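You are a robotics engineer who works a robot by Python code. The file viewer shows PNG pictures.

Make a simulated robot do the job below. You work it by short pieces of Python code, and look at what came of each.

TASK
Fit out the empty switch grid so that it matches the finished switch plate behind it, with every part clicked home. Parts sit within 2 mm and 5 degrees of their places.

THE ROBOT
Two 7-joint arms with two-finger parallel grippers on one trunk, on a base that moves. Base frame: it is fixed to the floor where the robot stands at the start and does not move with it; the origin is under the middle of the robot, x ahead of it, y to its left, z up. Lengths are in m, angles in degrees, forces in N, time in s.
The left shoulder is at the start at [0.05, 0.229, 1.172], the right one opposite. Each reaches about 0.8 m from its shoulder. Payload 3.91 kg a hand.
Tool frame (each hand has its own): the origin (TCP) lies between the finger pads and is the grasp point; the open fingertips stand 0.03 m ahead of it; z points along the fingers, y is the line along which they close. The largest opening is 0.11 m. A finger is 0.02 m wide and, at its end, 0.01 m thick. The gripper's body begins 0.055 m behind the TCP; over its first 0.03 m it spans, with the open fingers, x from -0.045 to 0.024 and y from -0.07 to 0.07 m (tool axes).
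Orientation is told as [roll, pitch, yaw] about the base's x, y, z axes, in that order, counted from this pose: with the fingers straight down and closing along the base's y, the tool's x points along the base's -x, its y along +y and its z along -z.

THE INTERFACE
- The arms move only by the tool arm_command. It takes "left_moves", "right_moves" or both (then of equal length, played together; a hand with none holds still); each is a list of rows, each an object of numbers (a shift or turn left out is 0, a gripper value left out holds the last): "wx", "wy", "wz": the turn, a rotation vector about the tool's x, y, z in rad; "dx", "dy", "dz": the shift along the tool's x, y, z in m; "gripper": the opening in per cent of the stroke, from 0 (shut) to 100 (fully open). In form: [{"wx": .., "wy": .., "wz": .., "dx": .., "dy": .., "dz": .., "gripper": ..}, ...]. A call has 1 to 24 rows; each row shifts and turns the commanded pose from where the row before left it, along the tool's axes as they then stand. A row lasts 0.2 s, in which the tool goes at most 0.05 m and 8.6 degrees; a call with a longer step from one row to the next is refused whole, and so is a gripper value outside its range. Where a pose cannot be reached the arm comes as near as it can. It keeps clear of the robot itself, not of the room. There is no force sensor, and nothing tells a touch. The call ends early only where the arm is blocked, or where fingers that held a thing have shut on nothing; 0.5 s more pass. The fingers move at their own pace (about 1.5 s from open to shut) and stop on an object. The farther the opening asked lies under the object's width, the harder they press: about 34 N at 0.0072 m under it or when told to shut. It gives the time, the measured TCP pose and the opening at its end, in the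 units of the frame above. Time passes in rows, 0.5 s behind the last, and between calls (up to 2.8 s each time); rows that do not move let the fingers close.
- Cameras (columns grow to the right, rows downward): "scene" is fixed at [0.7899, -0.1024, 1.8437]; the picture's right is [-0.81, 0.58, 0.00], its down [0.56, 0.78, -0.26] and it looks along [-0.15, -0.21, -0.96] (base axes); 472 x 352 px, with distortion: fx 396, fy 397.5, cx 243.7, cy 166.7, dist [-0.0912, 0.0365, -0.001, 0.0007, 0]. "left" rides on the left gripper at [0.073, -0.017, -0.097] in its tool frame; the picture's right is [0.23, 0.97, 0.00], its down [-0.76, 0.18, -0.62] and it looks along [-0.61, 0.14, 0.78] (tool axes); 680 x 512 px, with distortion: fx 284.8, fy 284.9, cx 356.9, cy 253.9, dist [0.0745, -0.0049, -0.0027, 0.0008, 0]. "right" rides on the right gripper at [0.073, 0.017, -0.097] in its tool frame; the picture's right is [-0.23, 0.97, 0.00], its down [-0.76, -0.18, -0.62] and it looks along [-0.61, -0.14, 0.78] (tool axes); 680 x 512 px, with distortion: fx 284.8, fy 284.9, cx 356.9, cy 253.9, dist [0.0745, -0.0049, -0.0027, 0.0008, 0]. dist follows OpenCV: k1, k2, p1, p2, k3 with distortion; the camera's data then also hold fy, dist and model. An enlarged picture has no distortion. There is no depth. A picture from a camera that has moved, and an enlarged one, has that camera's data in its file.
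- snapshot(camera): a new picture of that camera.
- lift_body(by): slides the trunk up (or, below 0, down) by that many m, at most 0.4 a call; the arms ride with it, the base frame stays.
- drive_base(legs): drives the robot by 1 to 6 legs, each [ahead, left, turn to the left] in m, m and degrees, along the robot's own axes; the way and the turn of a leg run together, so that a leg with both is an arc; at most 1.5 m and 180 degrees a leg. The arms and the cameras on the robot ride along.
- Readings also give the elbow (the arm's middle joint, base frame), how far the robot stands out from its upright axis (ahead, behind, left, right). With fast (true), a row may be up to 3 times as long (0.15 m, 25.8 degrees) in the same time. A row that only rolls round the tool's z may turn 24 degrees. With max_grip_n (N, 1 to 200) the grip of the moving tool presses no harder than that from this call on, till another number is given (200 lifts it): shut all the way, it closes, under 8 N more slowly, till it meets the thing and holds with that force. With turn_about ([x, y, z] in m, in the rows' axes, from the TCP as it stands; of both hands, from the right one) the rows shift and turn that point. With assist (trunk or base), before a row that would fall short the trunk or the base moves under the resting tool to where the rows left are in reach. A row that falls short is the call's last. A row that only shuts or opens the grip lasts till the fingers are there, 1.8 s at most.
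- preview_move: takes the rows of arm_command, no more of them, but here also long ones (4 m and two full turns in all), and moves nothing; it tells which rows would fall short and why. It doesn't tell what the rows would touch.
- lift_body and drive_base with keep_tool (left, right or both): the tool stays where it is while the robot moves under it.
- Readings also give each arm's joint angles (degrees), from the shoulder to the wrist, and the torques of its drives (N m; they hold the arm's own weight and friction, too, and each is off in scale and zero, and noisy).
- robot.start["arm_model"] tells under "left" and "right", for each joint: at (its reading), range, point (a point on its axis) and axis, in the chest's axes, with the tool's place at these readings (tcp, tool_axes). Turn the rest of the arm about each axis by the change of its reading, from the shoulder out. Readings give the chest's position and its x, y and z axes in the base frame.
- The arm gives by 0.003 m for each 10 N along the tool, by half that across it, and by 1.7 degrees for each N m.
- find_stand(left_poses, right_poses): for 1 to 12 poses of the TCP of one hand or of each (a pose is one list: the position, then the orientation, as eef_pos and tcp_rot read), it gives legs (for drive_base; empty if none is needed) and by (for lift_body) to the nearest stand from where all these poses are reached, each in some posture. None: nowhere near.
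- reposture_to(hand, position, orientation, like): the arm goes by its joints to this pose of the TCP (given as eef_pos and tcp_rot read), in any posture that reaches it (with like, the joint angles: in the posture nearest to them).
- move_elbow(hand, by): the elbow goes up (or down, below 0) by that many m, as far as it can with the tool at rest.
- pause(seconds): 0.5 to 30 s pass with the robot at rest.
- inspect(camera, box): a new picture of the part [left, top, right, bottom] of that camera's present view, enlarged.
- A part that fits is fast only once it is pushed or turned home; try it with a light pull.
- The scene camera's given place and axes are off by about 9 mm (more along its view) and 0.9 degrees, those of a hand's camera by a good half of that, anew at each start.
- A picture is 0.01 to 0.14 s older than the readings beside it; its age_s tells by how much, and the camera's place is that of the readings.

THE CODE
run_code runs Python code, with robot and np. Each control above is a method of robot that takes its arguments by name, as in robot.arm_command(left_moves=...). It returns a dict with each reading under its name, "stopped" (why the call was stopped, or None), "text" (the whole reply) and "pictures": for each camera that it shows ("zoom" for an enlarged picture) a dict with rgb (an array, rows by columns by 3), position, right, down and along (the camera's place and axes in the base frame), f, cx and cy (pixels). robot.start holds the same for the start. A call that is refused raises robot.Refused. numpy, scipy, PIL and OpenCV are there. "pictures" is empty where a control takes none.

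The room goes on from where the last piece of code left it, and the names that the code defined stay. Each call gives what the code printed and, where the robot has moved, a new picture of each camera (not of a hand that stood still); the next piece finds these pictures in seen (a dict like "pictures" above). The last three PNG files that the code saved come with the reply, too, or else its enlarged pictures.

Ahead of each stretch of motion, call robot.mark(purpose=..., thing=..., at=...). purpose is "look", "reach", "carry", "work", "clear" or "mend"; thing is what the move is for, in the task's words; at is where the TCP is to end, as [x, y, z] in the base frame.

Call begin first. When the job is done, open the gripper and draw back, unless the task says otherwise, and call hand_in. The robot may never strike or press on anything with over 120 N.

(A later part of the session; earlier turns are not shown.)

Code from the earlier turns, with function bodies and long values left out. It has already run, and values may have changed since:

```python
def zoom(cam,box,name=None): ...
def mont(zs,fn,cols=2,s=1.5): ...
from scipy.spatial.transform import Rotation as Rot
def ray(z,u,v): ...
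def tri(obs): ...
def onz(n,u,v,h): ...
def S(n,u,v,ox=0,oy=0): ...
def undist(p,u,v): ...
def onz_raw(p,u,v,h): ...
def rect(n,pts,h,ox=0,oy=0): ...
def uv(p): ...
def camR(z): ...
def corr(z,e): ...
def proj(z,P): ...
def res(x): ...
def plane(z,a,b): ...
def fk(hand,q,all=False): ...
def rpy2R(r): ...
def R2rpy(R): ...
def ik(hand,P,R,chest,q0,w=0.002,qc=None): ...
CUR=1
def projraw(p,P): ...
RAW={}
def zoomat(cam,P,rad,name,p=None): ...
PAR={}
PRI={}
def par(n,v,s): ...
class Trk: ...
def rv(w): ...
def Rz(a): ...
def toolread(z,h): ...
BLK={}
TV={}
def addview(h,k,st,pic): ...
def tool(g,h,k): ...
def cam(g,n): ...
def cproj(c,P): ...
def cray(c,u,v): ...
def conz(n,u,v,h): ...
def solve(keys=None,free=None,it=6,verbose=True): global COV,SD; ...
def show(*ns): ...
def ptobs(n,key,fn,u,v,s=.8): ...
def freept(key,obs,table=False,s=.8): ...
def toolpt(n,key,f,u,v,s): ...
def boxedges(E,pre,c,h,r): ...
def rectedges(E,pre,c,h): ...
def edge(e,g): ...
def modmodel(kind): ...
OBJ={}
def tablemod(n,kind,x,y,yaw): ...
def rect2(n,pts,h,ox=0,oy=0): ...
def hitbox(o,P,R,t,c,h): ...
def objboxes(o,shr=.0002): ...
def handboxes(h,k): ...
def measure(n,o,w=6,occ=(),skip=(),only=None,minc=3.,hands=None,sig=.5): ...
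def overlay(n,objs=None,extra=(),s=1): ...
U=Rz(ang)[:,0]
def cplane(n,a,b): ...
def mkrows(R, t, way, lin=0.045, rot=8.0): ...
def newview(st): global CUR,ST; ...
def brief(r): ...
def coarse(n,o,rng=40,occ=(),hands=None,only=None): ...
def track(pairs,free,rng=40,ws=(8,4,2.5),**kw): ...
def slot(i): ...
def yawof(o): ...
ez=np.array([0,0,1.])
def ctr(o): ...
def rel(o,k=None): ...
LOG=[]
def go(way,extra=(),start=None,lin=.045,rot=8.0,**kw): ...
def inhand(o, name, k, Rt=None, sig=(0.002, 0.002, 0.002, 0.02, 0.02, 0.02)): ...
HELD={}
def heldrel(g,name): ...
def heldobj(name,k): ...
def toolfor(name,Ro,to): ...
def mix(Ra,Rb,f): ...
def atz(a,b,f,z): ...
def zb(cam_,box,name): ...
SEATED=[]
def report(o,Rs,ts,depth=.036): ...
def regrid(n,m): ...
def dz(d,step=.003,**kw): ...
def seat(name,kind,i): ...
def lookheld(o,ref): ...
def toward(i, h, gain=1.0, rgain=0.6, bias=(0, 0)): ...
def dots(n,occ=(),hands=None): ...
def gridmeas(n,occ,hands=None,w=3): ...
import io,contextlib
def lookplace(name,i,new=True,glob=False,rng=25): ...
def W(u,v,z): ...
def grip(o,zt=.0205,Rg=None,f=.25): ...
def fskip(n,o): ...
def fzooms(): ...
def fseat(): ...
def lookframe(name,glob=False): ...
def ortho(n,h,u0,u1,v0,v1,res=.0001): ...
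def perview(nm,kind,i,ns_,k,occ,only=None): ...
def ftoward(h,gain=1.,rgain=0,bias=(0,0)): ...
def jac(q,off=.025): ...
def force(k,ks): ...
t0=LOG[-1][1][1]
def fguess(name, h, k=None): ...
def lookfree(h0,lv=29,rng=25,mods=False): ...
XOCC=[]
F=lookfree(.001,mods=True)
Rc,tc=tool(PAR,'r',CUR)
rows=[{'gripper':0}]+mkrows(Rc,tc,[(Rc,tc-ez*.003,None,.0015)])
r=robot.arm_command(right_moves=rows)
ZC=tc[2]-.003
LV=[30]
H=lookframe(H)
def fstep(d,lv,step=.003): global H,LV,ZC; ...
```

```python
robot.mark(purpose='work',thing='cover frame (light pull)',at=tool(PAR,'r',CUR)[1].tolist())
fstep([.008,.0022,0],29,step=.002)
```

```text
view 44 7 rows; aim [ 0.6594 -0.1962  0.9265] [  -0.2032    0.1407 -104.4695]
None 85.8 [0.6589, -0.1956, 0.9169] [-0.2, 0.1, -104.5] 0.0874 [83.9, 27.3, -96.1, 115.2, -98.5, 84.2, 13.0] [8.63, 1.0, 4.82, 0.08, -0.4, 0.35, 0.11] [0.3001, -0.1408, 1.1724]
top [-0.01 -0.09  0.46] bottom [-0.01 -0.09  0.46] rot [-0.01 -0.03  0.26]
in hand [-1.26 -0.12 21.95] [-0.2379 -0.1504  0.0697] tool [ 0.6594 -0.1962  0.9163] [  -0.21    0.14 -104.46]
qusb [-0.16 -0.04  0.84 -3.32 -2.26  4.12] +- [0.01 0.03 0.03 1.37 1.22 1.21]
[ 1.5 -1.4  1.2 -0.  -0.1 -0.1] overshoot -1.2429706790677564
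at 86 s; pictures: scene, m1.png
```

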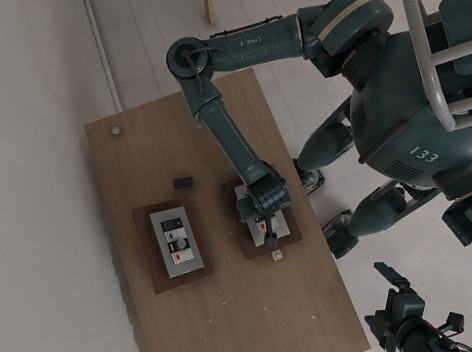

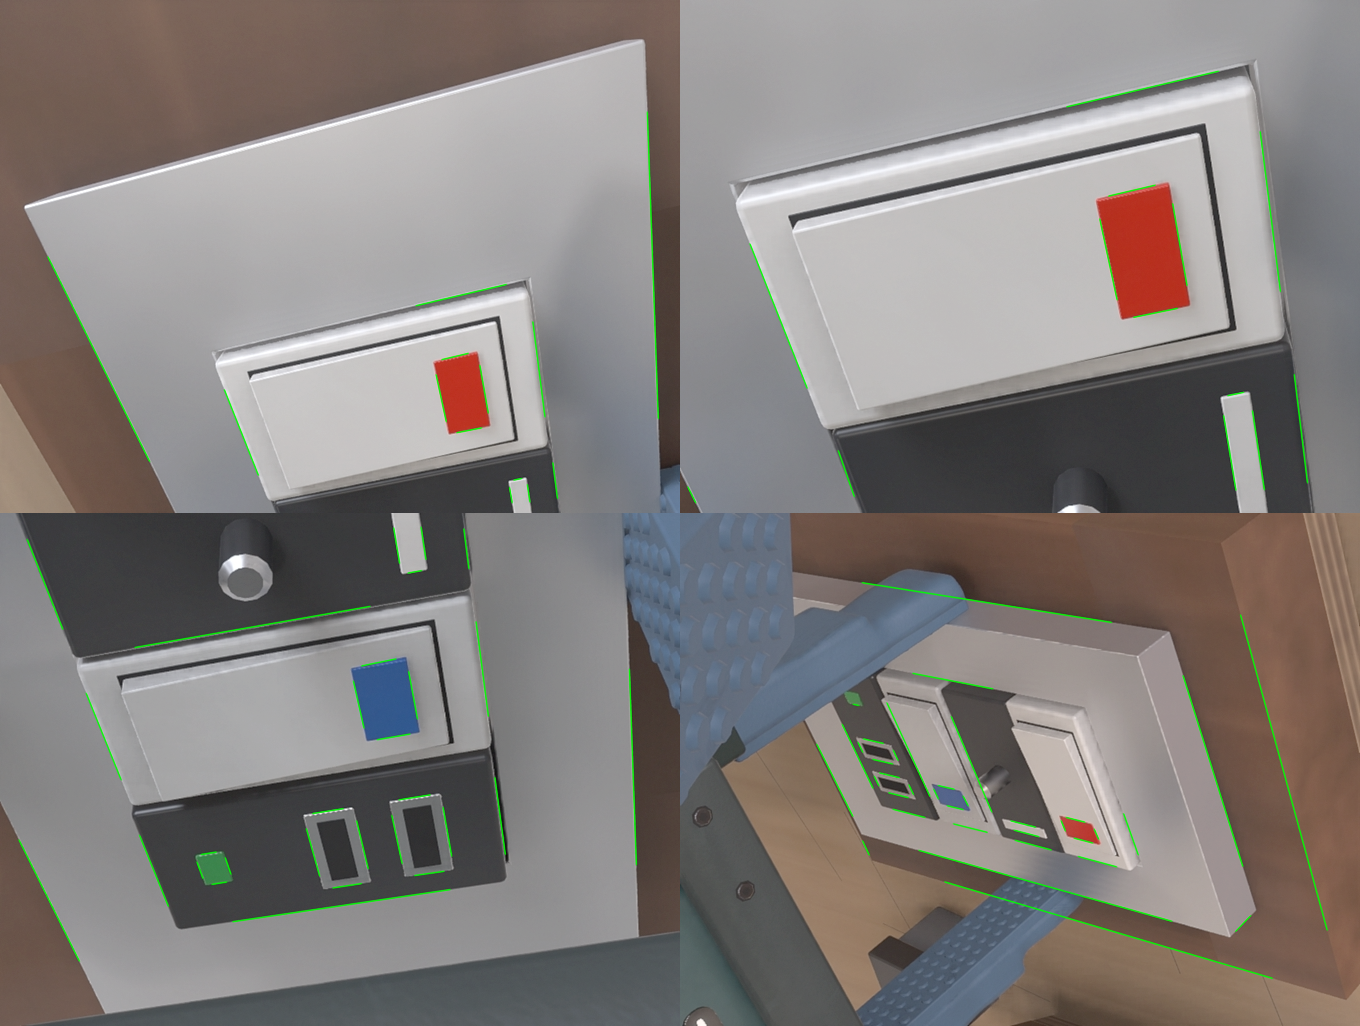

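```python
for j in range(3):
    fstep([.0009],10)
    if OBJ[f'{H}@{CUR}'][1](PAR)[1][2]-fseat()[1][2]>.0007: break
```

```text
view 45 1 rows; aim [ 0.6594 -0.1962  0.9172] [  -0.2089    0.1361 -104.4638]
None 86.1 [0.6589, -0.1956, 0.9169] [-0.2, 0.1, -104.5] 0.0874 [83.9, 27.3, -96.1, 115.2, -98.5, 84.2, 13.0] [9.71, 1.08, 5.32, 0.41, -0.26, 0.57, 0.06] [0.3002, -0.1408, 1.1724]
top [-0.01 -0.08  0.47] bottom [-0.01 -0.08  0.47] rot [-0.01 -0.03  0.26]
in hand [-1.26 -0.12 21.95] [-0.2366 -0.1494  0.0702] tool [ 0.6594 -0.1962  0.9163] [  -0.21    0.14 -104.46]
qusb [-0.15 -0.04  0.84 -3.33 -2.26  4.27] +- [0.01 0.03 0.02 1.3  1.15 1.15]
[ 1.1 -2.6  4.5 -0.  -0.1 -0. ] overshoot -2.1385745630129183
view 46 1 rows; aim [ 0.6594 -0.1962  0.9172] [  -0.2099    0.1382 -104.4625]
None 86.4 [0.6589, -0.1956, 0.9169] [-0.2, 0.1, -104.5] 0.0874 [83.9, 27.3, -96.1, 115.2, -98.5, 84.2, 13.0] [10.06, 1.25, 5.6, 0.7, -0.24, 0.59, 0.14] [0.3003, -0.1408, 1.1724]
top [-0.01 -0.09  0.46] bottom [-0.01 -0.09  0.46] rot [-0.02 -0.02  0.26]
in hand [-1.26 -0.12 21.95] [-0.2279 -0.1501  0.0709] tool [ 0.6594 -0.1962  0.9163] [  -0.21    0.13 -104.46]
qusb [-0.15 -0.04  0.84 -3.32 -2.25  4.39] +- [0.01 0.03 0.02 1.24 1.1  1.1 ]
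[ 0.7 -3.   5.8  0.  -0.1 -0.1] overshoot -3.0445420200788664
view 47 1 rows; aim [ 0.6594 -0.1962  0.9172] [  -0.2115    0.1346 -104.46  ]
None 86.7 [0.6589, -0.1956, 0.9169] [-0.2, 0.1, -104.5] 0.0874 [83.9, 27.3, -96.1, 115.2, -98.5, 84.2, 13.1] [10.36, 0.1, 6.12, 1.23, 0.16, 0.61, 0.14] [0.3005, -0.1408, 1.1724]
top [-0.01 -0.09  0.46] bottom [-0.01 -0.1   0.46] rot [-0.02 -0.01  0.26]
in hand [-1.27 -0.12 21.95] [-0.2204 -0.1584  0.0694] tool [ 0.6594 -0.1962  0.9163] [  -0.21    0.14 -104.46]
qusb [-0.14 -0.03  0.84 -3.31 -2.22  4.45] +- [0.01 0.03 0.02 1.19 1.05 1.05]
[-1.1 -2.8  8.3 -0.1 -0.1 -0.1] overshoot -3.9433975199706373
at 87 s; pictures: scene, m1.png
```

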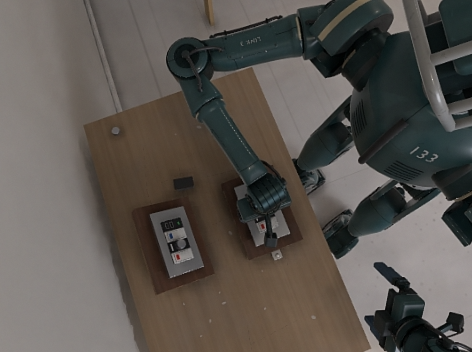

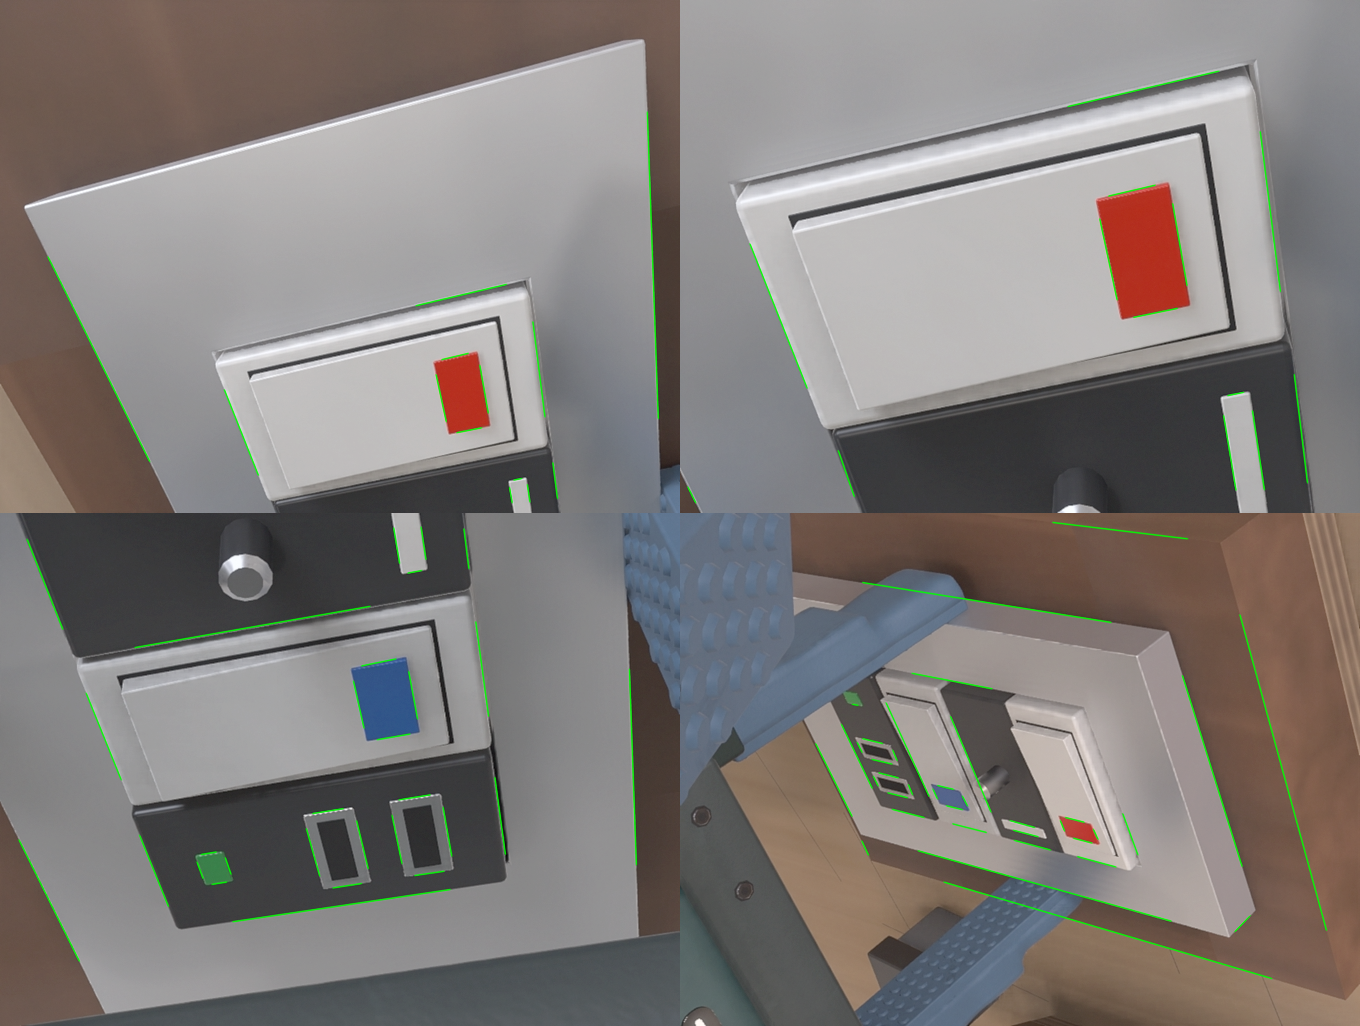

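```python
Rc,tc=tool(PAR,'r',CUR);t0=tc.copy();t0[2]=ZC;G=PAR['ogrid'][:3]
Rn=rpy2R([0,0,yawof('grid')-90+.2]);tu=G+W(-.0001,-.0386,.0396)
t1=tc.copy();t1[2]=G[2]+.0425
robot.mark(purpose='clear',thing='cover frame',at=t1.tolist())
rows=mkrows(Rc,t0,[(Rc,tc,None)])+[{'gripper':87}]+mkrows(Rc,tc,[(Rc,t1,None)])
brief(robot.arm_command(right_moves=rows))
robot.mark(purpose='mend',thing='USB socket module (test and press again)',at=tu.tolist())
r=go([(Rn,tu+ez*.003,55,.013),(Rn,tu,None,.002)],start=(Rc,t1))
F=lookfree(.0005,mods=True)
```

```text
None 87.9 [0.6594, -0.196, 0.9282] [-0.1, 0.1, -104.6] 0.0953 [85.0, 27.6, -94.9, 115.6, -97.0, 85.3, 13.0] [8.26, -0.46, 4.51, 0.44, -0.02, -0.01, 0.04] [0.3001, -0.141, 1.1725]
view 48 6 rows; aim [ 0.649  -0.2345  0.9256] [   0.        0.     -104.5908]
None 89.4 [0.65, -0.2351, 0.9265] [0.0, 0.2, -104.7] 0.0605 [84.7, 35.2, -95.5, 121.4, -98.1, 84.8, 11.3] [7.47, -0.22, 4.13, 0.89, -0.1, -0.05, 0.07] [0.3001, -0.141, 1.1725]
top [ 0.32 -0.31  1.54] bottom [ 0.32 -0.3   1.54] rot [0.04 0.   0.14]
tool rel. grid [  0.85 -38.4    9.97] [  -0.01    0.21 -104.56]
red 48 [-0.2  -0.15  0.26  1.09  3.17 -2.09] [0.02 0.02 0.08 5.19 3.18 1.27]
dim 48 [ 0.22  0.12  0.21  5.12  6.63 -2.42] [0.02 0.04 0.08 4.84 3.08 1.71]
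blue 48 [ 0.09 -0.08  0.09 -0.98  1.18  5.68] [0.03 0.07 0.08 4.76 3.39 3.34]
usb 48 [-0.08  0.11  0.89 -0.07 -1.11  3.54] [0.02 0.06 0.07 3.76 3.22 2.61]
at 89 s; pictures: scene, right, m1.png
```

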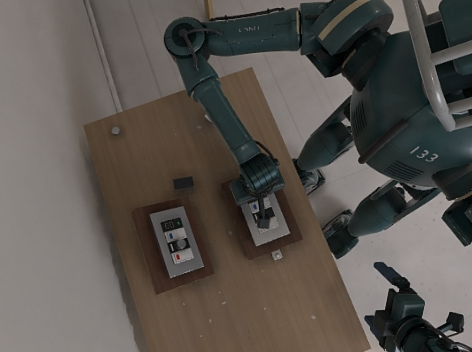

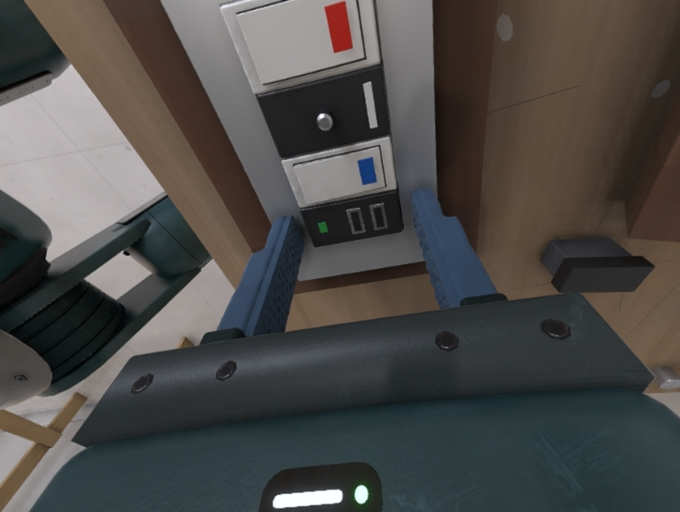

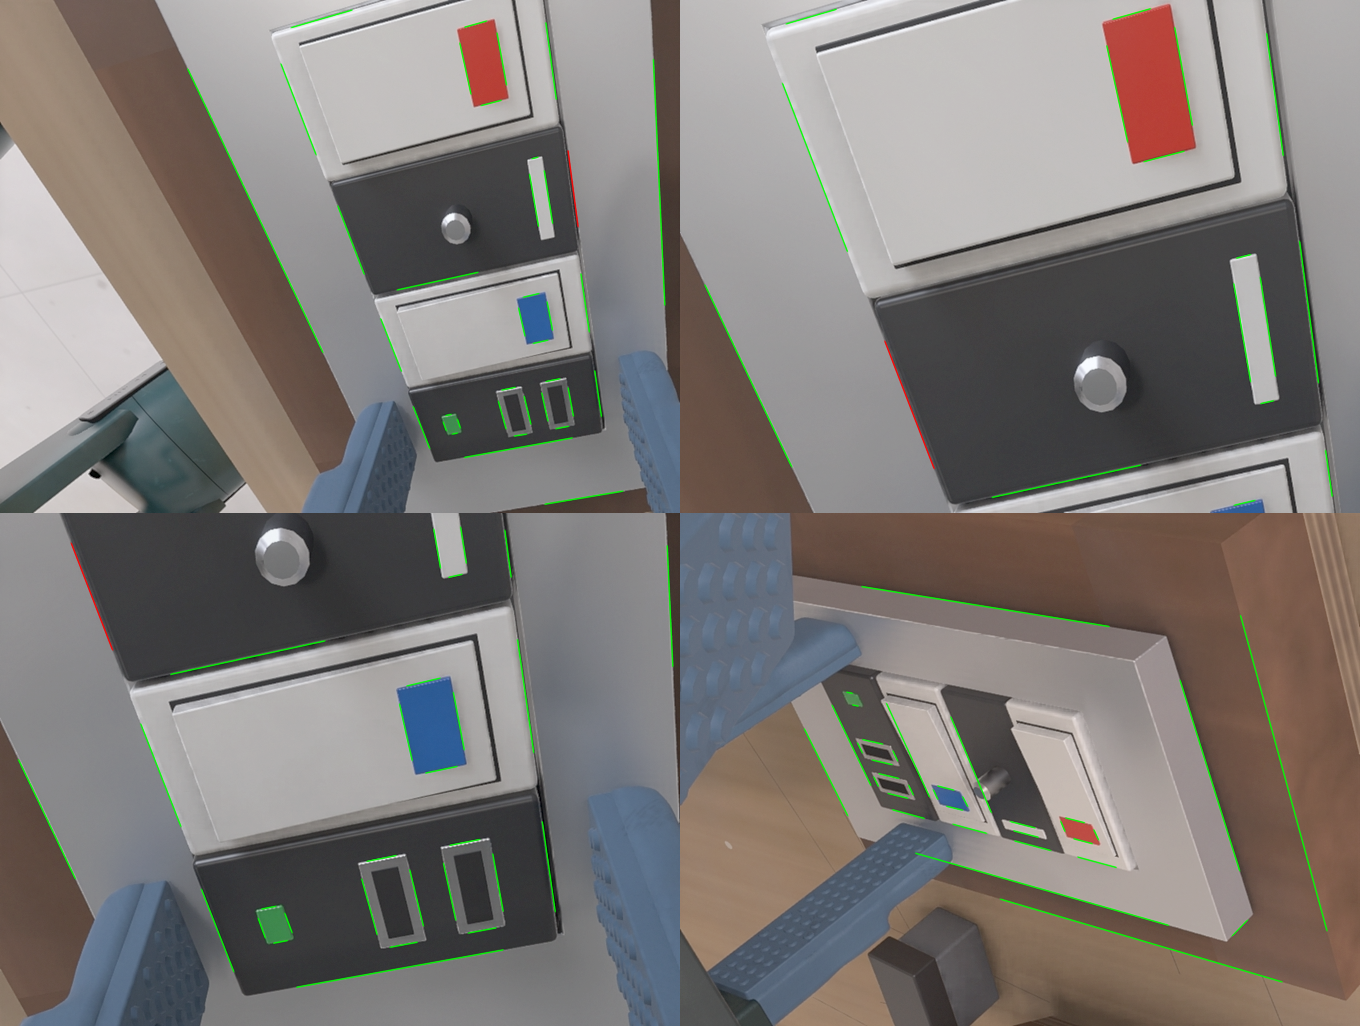

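```python
Rc,tc=tool(PAR,'r',CUR);t1=tc-U*.0005
rows=mkrows(Rc,tc,[(Rc,t1,None)])+[{'gripper':0}]+mkrows(Rc,t1,[(Rc,t1+ez*.002,None,.0011)])
r=robot.arm_command(right_moves=rows);newview(r);brief(r);LOG.append((CUR,(Rc,t1+ez*.002)));ZC=tc[2]+.002
F=lookfree(.0015);print(force(CUR,(27,28,29,48)),'overshoot',1000*(tool(PAR,'r',CUR)[1][2]-ZC))
```

```text
None 90.6 [0.6489, -0.2349, 0.9249] [-0.2, 0.0, -104.6] 0.0486 [84.7, 35.0, -95.5, 121.4, -98.0, 85.1, 11.5] [8.67, 1.0, 5.03, 1.6, 0.26, 0.58, 0.08] [0.3005, -0.1409, 1.1724]
top [-0.15  0.16  1.59] bottom [-0.15  0.17  1.59] rot [ 0.02 -0.   -0.32]
tool rel. grid [ -0.   -37.96  10.03] [  -0.08   -0.03 -104.48]
usb 49 [-0.08  0.16  0.89 -2.94 -0.78  4.05] [0.03 0.06 0.09 3.88 4.13 3.19]
[-1.8 -3.7  6.2  0.1 -0.1 -0. ] overshoot -1.937000950920087
at 91 s; pictures: scene, right, m1.png
```

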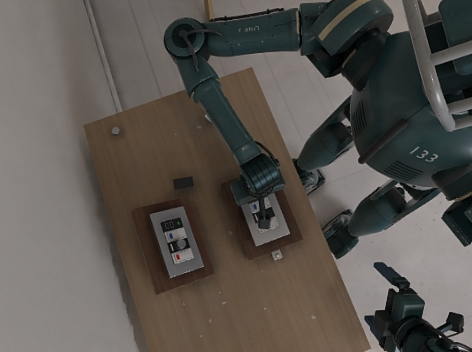

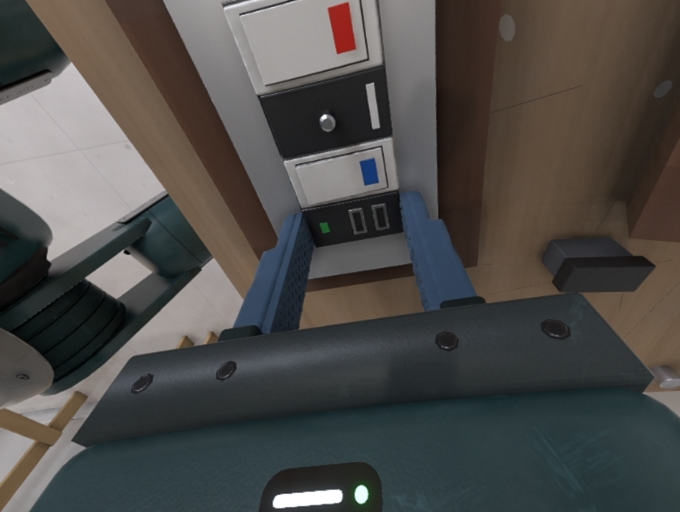

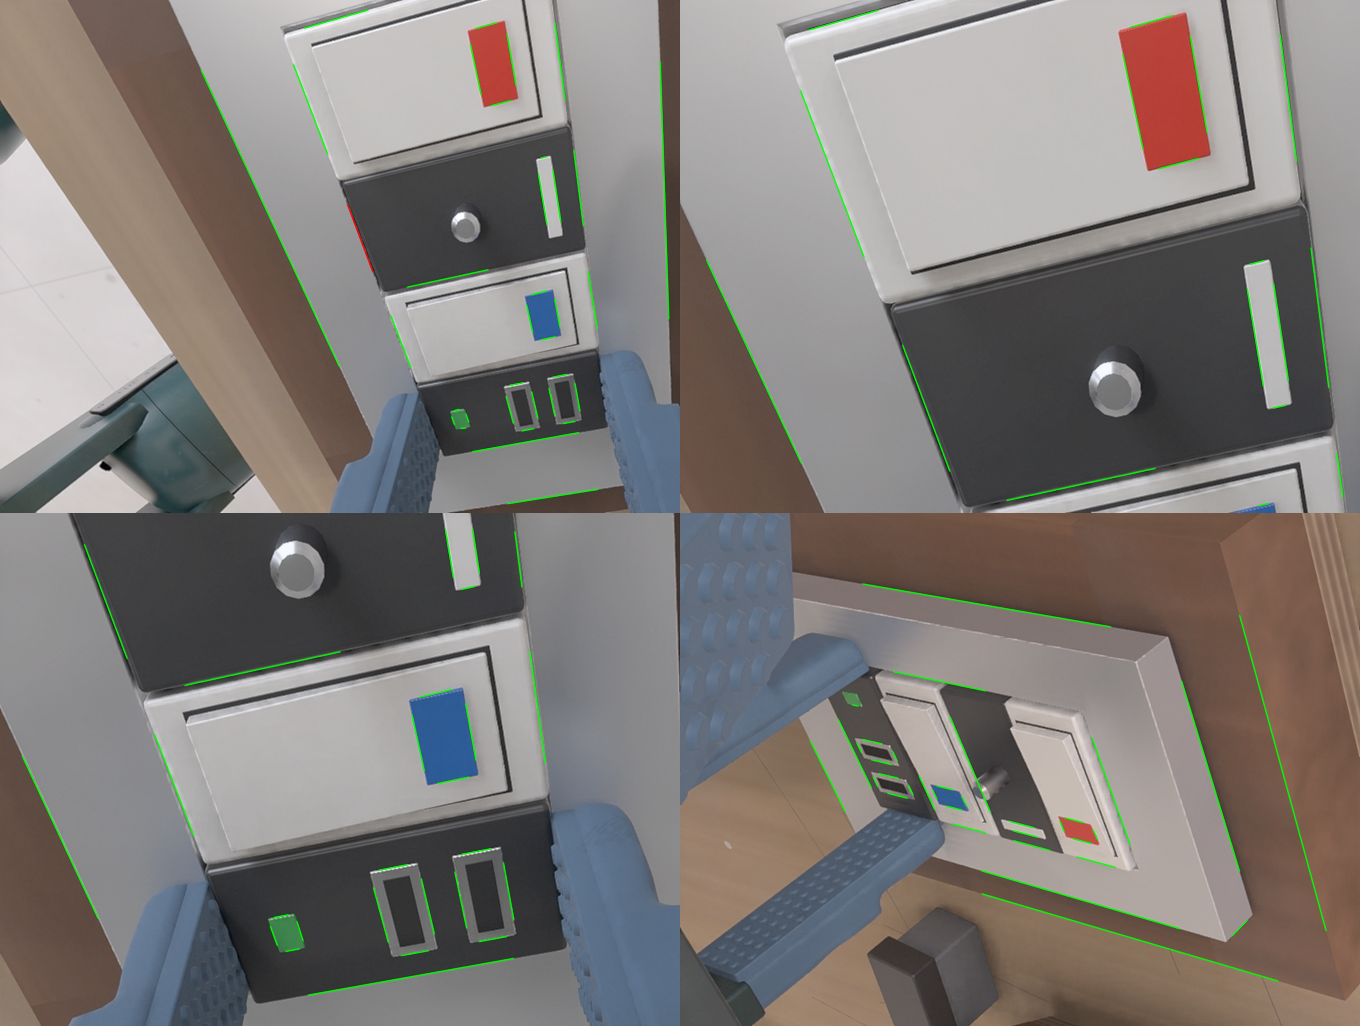

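```python
def ustep(d,lv,step=.003,h0=.0015):
    global ZC,F
    r=dz(d,step=step);ZC+=np.sum(d);F=lookfree(h0,lv);print(force(CUR,(27,28,29,48)),'overshoot',1000*(tool(PAR,'r',CUR)[1][2]-ZC))
robot.mark(purpose='work',thing='USB socket module (click home)',at=(tool(PAR,'r',CUR)[1]-ez*.0007).tolist())
PAR['qusb'][2]=.0004
ustep([-.010,0],9,h0=.0012)
```

```text
view 50 5 rows; aim [ 0.6493 -0.2339  0.916 ] [  -0.076    -0.0313 -104.4811]
None 91.9 [0.6496, -0.2337, 0.9243] [0.1, -0.2, -104.5] 0.0486 [84.5, 34.8, -95.6, 121.1, -98.3, 85.1, 11.4] [4.52, 0.26, 1.67, -0.38, -0.34, -0.66, -0.02] [0.3006, -0.1402, 1.1711]
top [ 0.04 -0.05  0.48] bottom [ 0.05 -0.05  0.48] rot [-0.04 -0.05 -0.31]
tool rel. grid [  0.01 -37.88   9.11] [   0.13   -0.16 -104.47]
usb 50 [-0.09  0.22 -0.06 -4.1  -1.5   2.73] [0.03 0.07 0.09 3.91 4.16 3.25]
[  1.1   2.3 -11.4   0.1   0.1   0. ] overshoot 7.142111055423173
at 92 s; pictures: scene, m1.png
```

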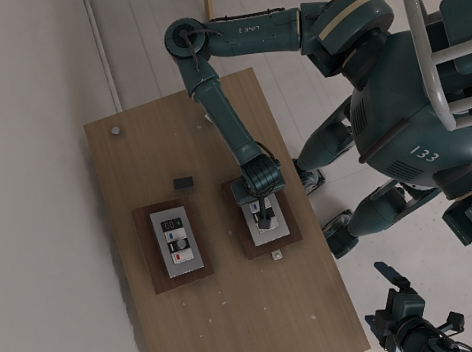

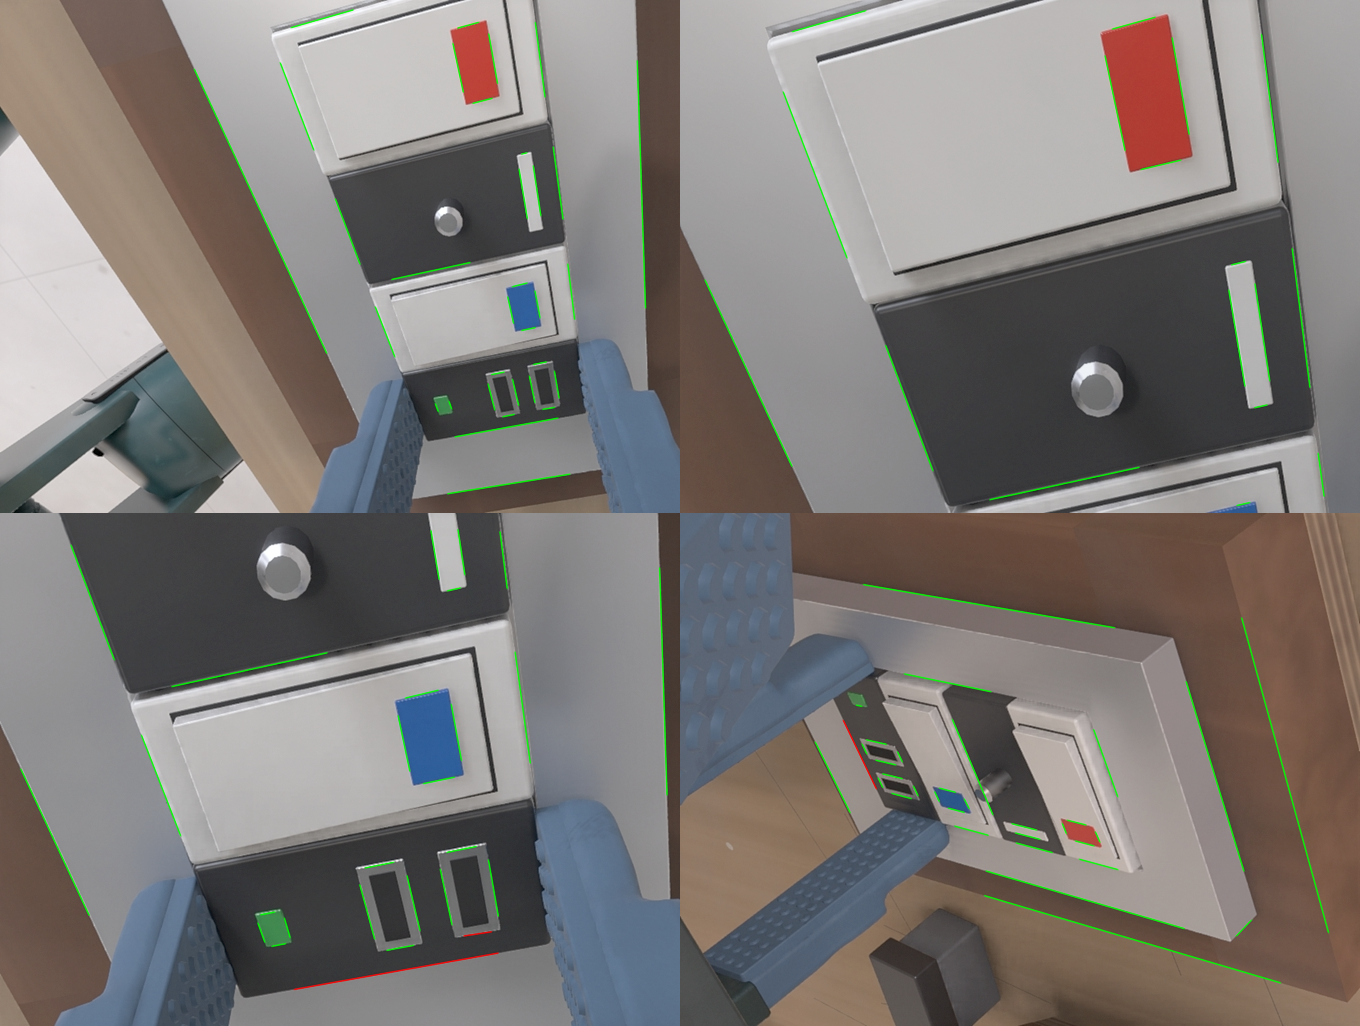

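```python
robot.mark(purpose='work',thing='USB socket module (light pull)',at=tool(PAR,'r',CUR)[1].tolist())
ustep([.006,.0024,0],29,step=.002,h0=.0005)
```

```text
view 51 6 rows; aim [ 0.6493 -0.2337  0.9335] [   0.1274   -0.1574 -104.4722]
None 93.7 [0.6496, -0.2339, 0.9243] [-0.1, 0.1, -104.6] 0.0486 [84.5, 35.0, -95.5, 121.5, -98.3, 85.0, 11.5] [8.82, 1.04, 5.0, 1.41, 0.24, 0.61, 0.05] [0.3002, -0.1406, 1.1707]
top [0.03 0.02 0.5 ] bottom [0.04 0.02 0.5 ] rot [ 0.   -0.03 -0.32]
tool rel. grid [  0.02 -37.96   9.05] [  -0.01    0.04 -104.46]
usb 51 [-0.05  0.15 -0.07 -2.43 -0.67  3.27] [0.03 0.06 0.09 3.9  4.11 3.2 ]
[-1.4 -3.8  6.3  0.1 -0.1 -0. ] overshoot -1.3192862927355886
at 94 s; pictures: scene, m1.png
```

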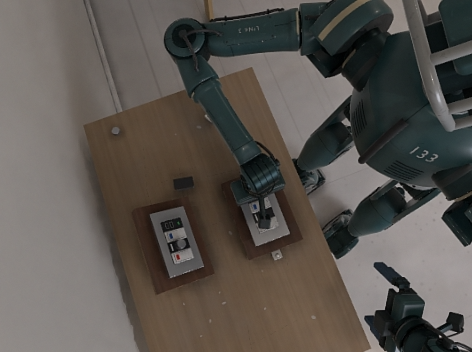

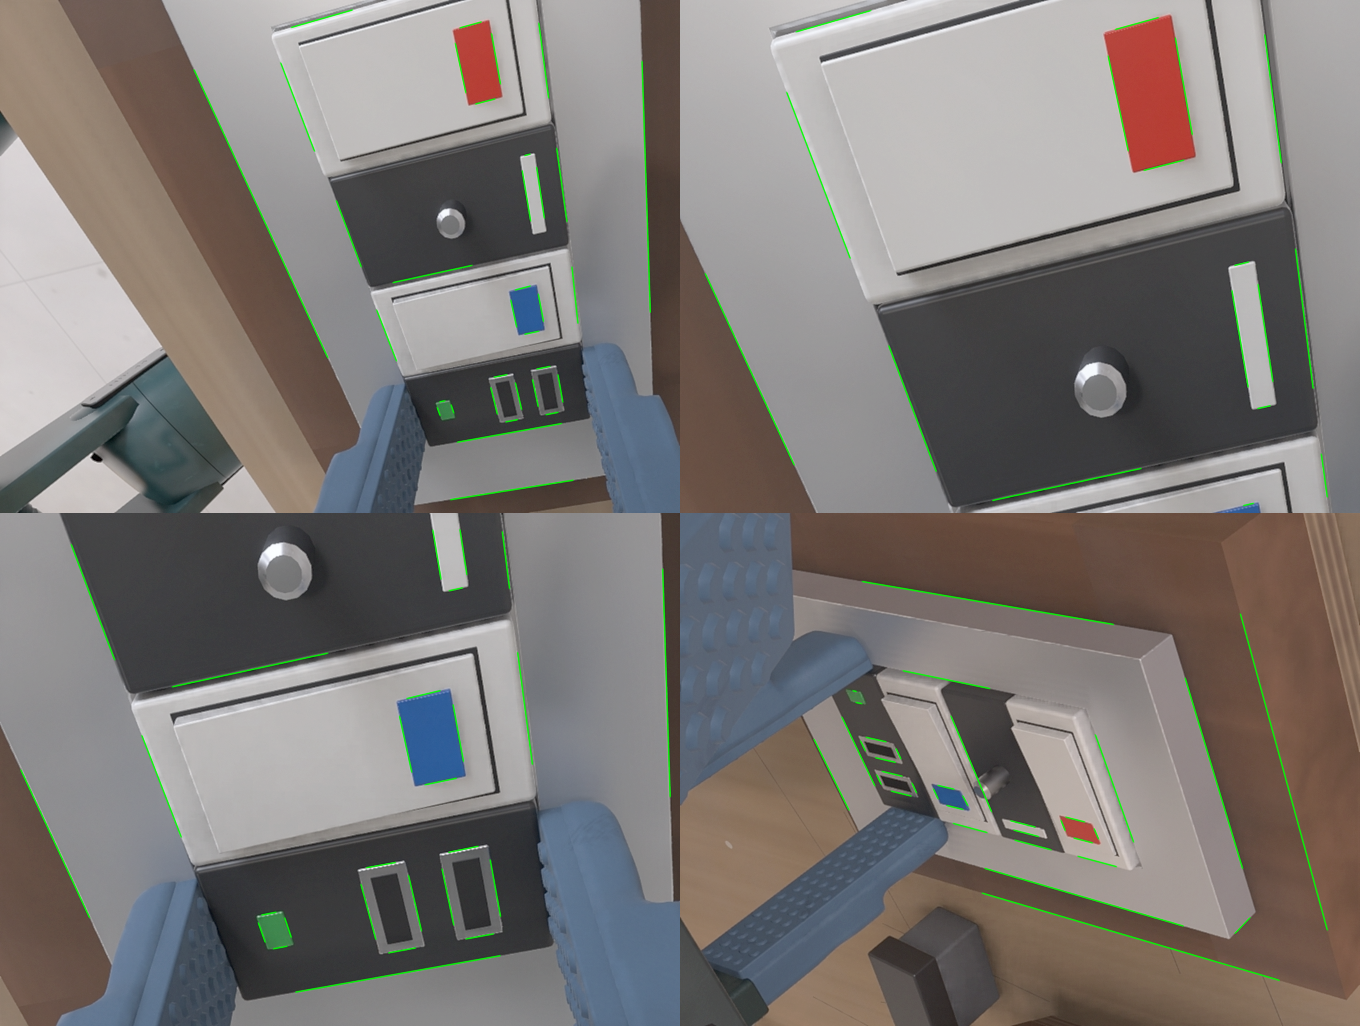

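```python
Rc,tc=tool(PAR,'r',CUR);t0=tc+ez*.0026;t1=tc+ez*.003
robot.mark(purpose='clear',thing='USB socket module',at=t1.tolist())
rows=mkrows(Rc,t0,[(Rc,tc,None)])+[{'dz':0.},{'gripper':55}]+mkrows(Rc,tc,[(Rc,t1,87)])
r=robot.arm_command(right_moves=rows);newview(r);brief(r);LOG.append((CUR,(Rc,t1)))
F=lookfree(.0005,mods=True);print(force(CUR,(27,28,29)),force(48,(27,28,29)))
```

```text
None 95.7 [0.6477, -0.2345, 0.9264] [-0.1, 0.2, -104.6] 0.0959 [84.6, 35.1, -95.3, 121.6, -98.1, 85.1, 11.5] [7.58, -0.19, 4.34, 0.56, -0.1, -0.09, 0.0] [0.2999, -0.1407, 1.1708]
top [ 0.04 -0.02  0.49] bottom [ 0.04 -0.02  0.49] rot [ 0.   -0.02 -0.32]
tool rel. grid [ -0.06 -38.31  10.95] [   0.01    0.18 -104.46]
red 52 [-0.19 -0.14  0.3   1.22  4.38 -2.25] [0.02 0.02 0.08 5.21 3.24 1.26]
dim 52 [ 0.21  0.05 -0.03  0.19  0.86 -0.67] [0.02 0.04 0.07 4.82 3.08 1.62]
blue 52 [ 0.1  -0.08  0.11 -0.91  1.18  4.52] [0.03 0.07 0.09 4.77 3.43 3.53]
usb 52 [-0.04  0.12 -0.05 -1.41  0.52  2.71] [0.02 0.06 0.07 3.81 3.21 2.59]
[-0.5  0.2  0.4 -0.  -0.1  0. ] [-1.1 -0.   0.1 -0.  -0.2 -0. ]
at 96 s; pictures: scene, right, m1.png
```

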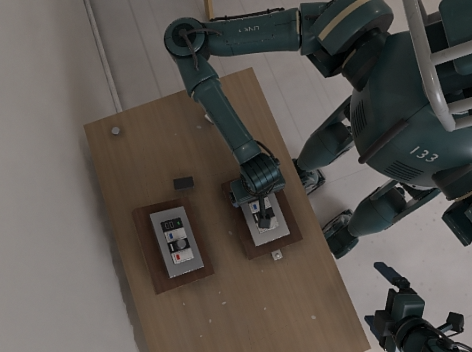

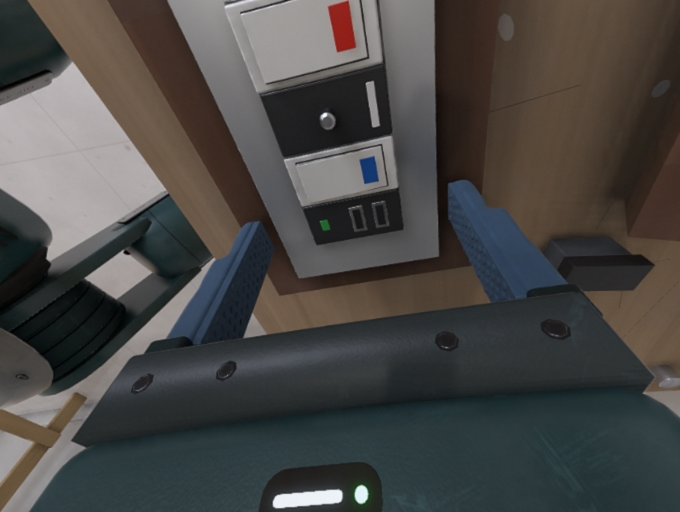

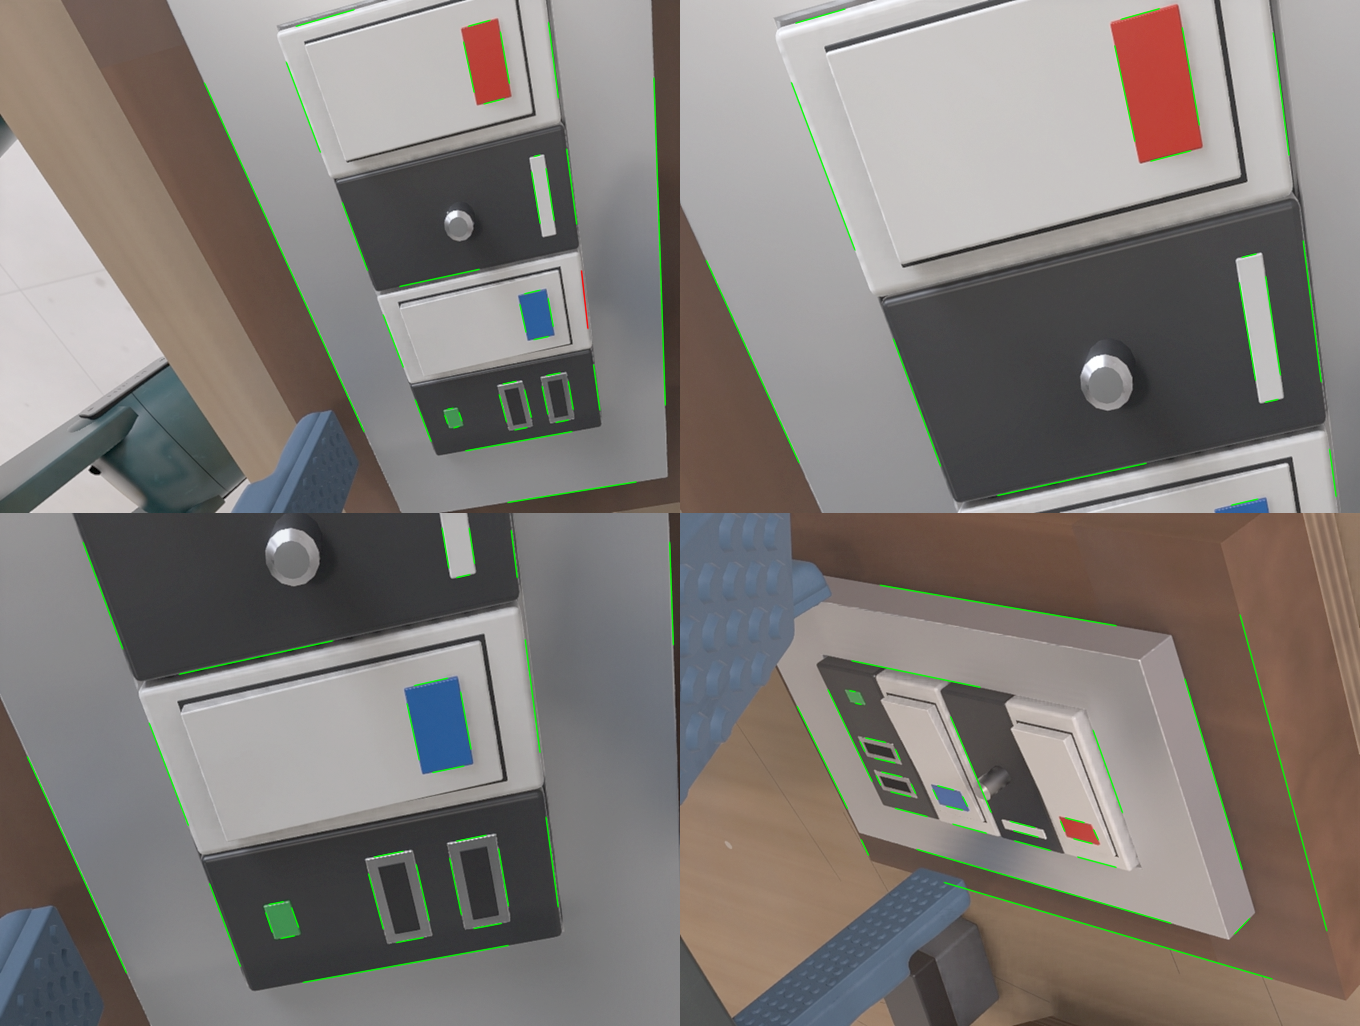

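```python
Rm0=Rz(PAR['ogrid'][3])@rv([0,-np.radians(30),0]);tm0=(PAR['Pmred']+PAR['Pmblue'])/2-Rm0@np.array([.0125,.0127,.0134])
par('om',np.zeros(6),[.01,.01,.01,.05,.05,.05]);par('mh',[.008,-.004],.002)
def mpose(g,off): R=rv(g['om'][3:])@Rm0;return R,tm0+g['om'][:3]+R@np.array(off)
MM=[]
for i,kind in enumerate(('usb','rocker','dim','rocker')):
    OBJ[f'M{i}']=(kind,lambda g,i=i:mpose(g,[0,(i-1.5)*g['gd'][4],g['mod'][2]]));MM.append(f'M{i}')
OBJ['MF']=('frame',lambda g:mpose(g,[0,0,g['mh'][0]]));OBJ['MW']=('wood',lambda g:mpose(g,[0,0,g['mh'][1]-g['wd'][2]]))
ims=['s_model','l_model','l1_model','r1_model','l2_model']
for w in(5,3,2):
    for n in ims:
        for o in MM: measure(n,o,w,occ=MM+['MF'],only=('m','p'))
        measure(n,'MF',w,occ=MM,only=('o',));measure(n,'MW',w,occ=MM+['MF'])
    solve([q for q in BLK if q[2] in MM+['MF','MW']],['om','mh'])
show('om','mh','fw','fd')
mont([overlay(n) for n in ims[1:]],'m1.png',s=1)
for k in (37,38,39,40,42):
    PRI[f'h{[h for h in HELD if h.endswith(f"#{k}")][0]}'][1][:3]=.01
    o=[x for x in OBJ if x.endswith(f'@{k}')][0];hn='h'+o.split('@')[0];ns=[f'r{k}_f1',f'r{k}_f2',f'r{k}_f3',f'l{k}_grid']
    for w in(5,3):
        for n in ns: measure(n,o,w,skip=fskip(n,o)+('j',),occ=SEATED,hands=[('r',k),('l',k)])
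        solve([q for q in BLK if q[2]==o],[hn],verbose=False)
    print(k,end=' ');report(o,*fseat(),.008)
```

```text
N 8 res 144 med 0.19 >3: 3
N 8 res 142 med 0.18 >3: 0
N 8 res 142 med 0.19 >3: 0
om [-0.14  0.08 -0.13 -0.38  2.31 -0.34] +- [0.08 0.04 0.13 1.   2.72 0.94]
mh [ 8.39 -3.99] +- [0.18 0.23]
fw [7.92] +- 
fd [ 87.86 151.73  12.26  51.06 102.22] +- 
37 top [ 0.01 -0.09  0.47] bottom [ 0.01 -0.09  0.47] rot [-0.   -0.01  0.01]
38 top [-0.03 -0.06  0.47] bottom [-0.02 -0.07  0.47] rot [-0.   -0.12  0.  ]
39 top [ 0.11 -0.23  3.49] bottom [ 0.06 -0.24  3.49] rot [-0.06  0.36  0.29]
40 top [ 0.21 -0.19  1.32] bottom [ 0.18 -0.2   1.32] rot [-0.06  0.21  0.22]
42 top [-0.01 -0.08  0.47] bottom [-0.01 -0.09  0.47] rot [-0.01 -0.02  0.25]
at 96 s; pictures: m1.png
```

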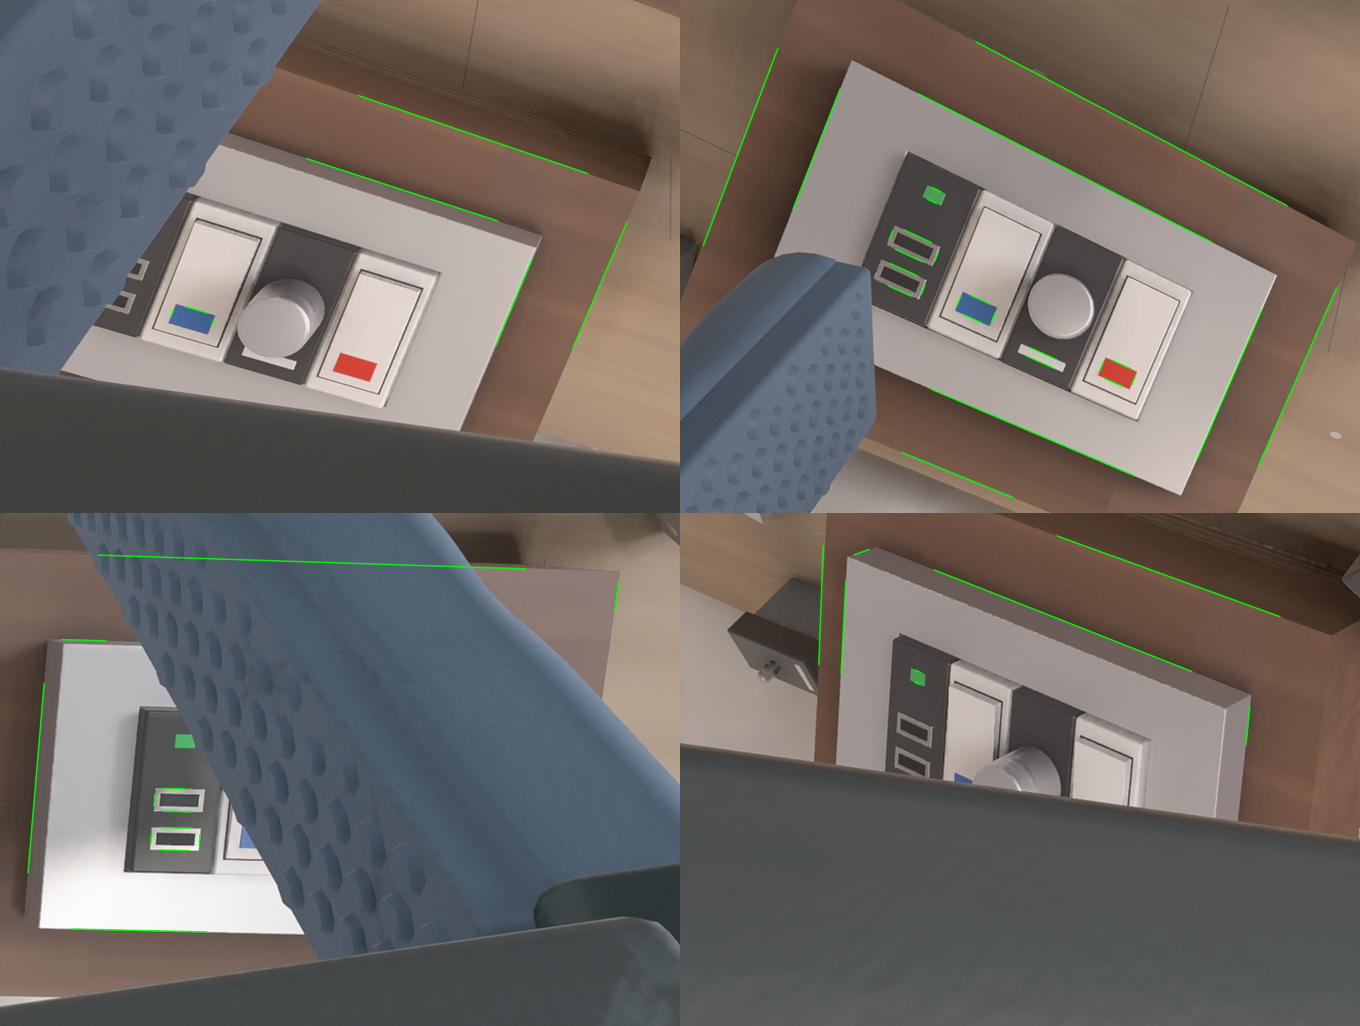

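```python
Rc,tc=tool(PAR,'r',CUR);G=PAR['ogrid'][:3];Rn=rpy2R([0,0,yawof('grid')-90-.3]);tf=G+W(0,0,.0305)
robot.mark(purpose='reach',thing='cover frame',at=tf.tolist())
r=go([(Rn,tf+W(0,-.004,.010),None,.018),(Rn,tf,None,.005)],extra=[{'gripper':0}]);KF=CUR;print(force(CUR,(34,35,36,39,41)))
robot.mark(purpose='work',thing='cover frame (press home, light pull)',at=tf.tolist())
F=lookfree(.0005)
r=dz([-.0075,0,.006,.0025],step=.0026);print(force(CUR,(34,35,36,39,41)))
F=lookfree(.0005)
```

```text
view 53 6 rows; aim [ 0.659  -0.1972  0.9165] [   0.        0.     -105.0908]
None 98.0 [0.6596, -0.1988, 0.9156] [-0.3, -0.4, -105.1] 0.0873 [83.3, 27.4, -95.5, 115.2, -98.8, 85.2, 13.4] [8.04, -0.03, 4.41, 0.68, -0.05, 0.0, 0.11] [0.2999, -0.1407, 1.1708]
[-0.5  0.  -0.1 -0.  -0.1 -0. ]
top [ 0.  -0.1  0.5] bottom [ 0.01 -0.1   0.5 ] rot [-0.01 -0.   -0.3 ]
tool rel. grid [ 0.07 -0.95  0.25] [  -0.28   -0.31 -104.97]
usb 53 [-0.04 -0.03 -0.1  -3.19 -0.78  5.44] [0.03 0.09 0.08 3.48 3.08 3.31]
view 54 8 rows; aim [ 0.659  -0.198   0.9173] [  -0.2839   -0.3141 -104.9717]
None 99.8 [0.6596, -0.1988, 0.9156] [-0.3, -0.4, -105.1] 0.0873 [83.2, 27.4, -95.4, 115.2, -98.8, 85.2, 13.5] [8.78, 0.56, 4.95, 1.26, -0.04, 0.08, 0.08] [0.3001, -0.1407, 1.1705]
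[-0.8 -1.1  2.5  0.1 -0.1 -0. ]
top [0.   0.   0.51] bottom [0.   0.   0.51] rot [ 0.   -0.02 -0.3 ]
tool rel. grid [ 0.07 -0.96  0.25] [  -0.29   -0.31 -104.96]
usb 54 [-0.05 -0.06 -0.12 -2.95 -0.86  6.2 ] [0.03 0.09 0.08 3.49 3.08 3.31]
at 100 s; pictures: scene, right, m1.png
```

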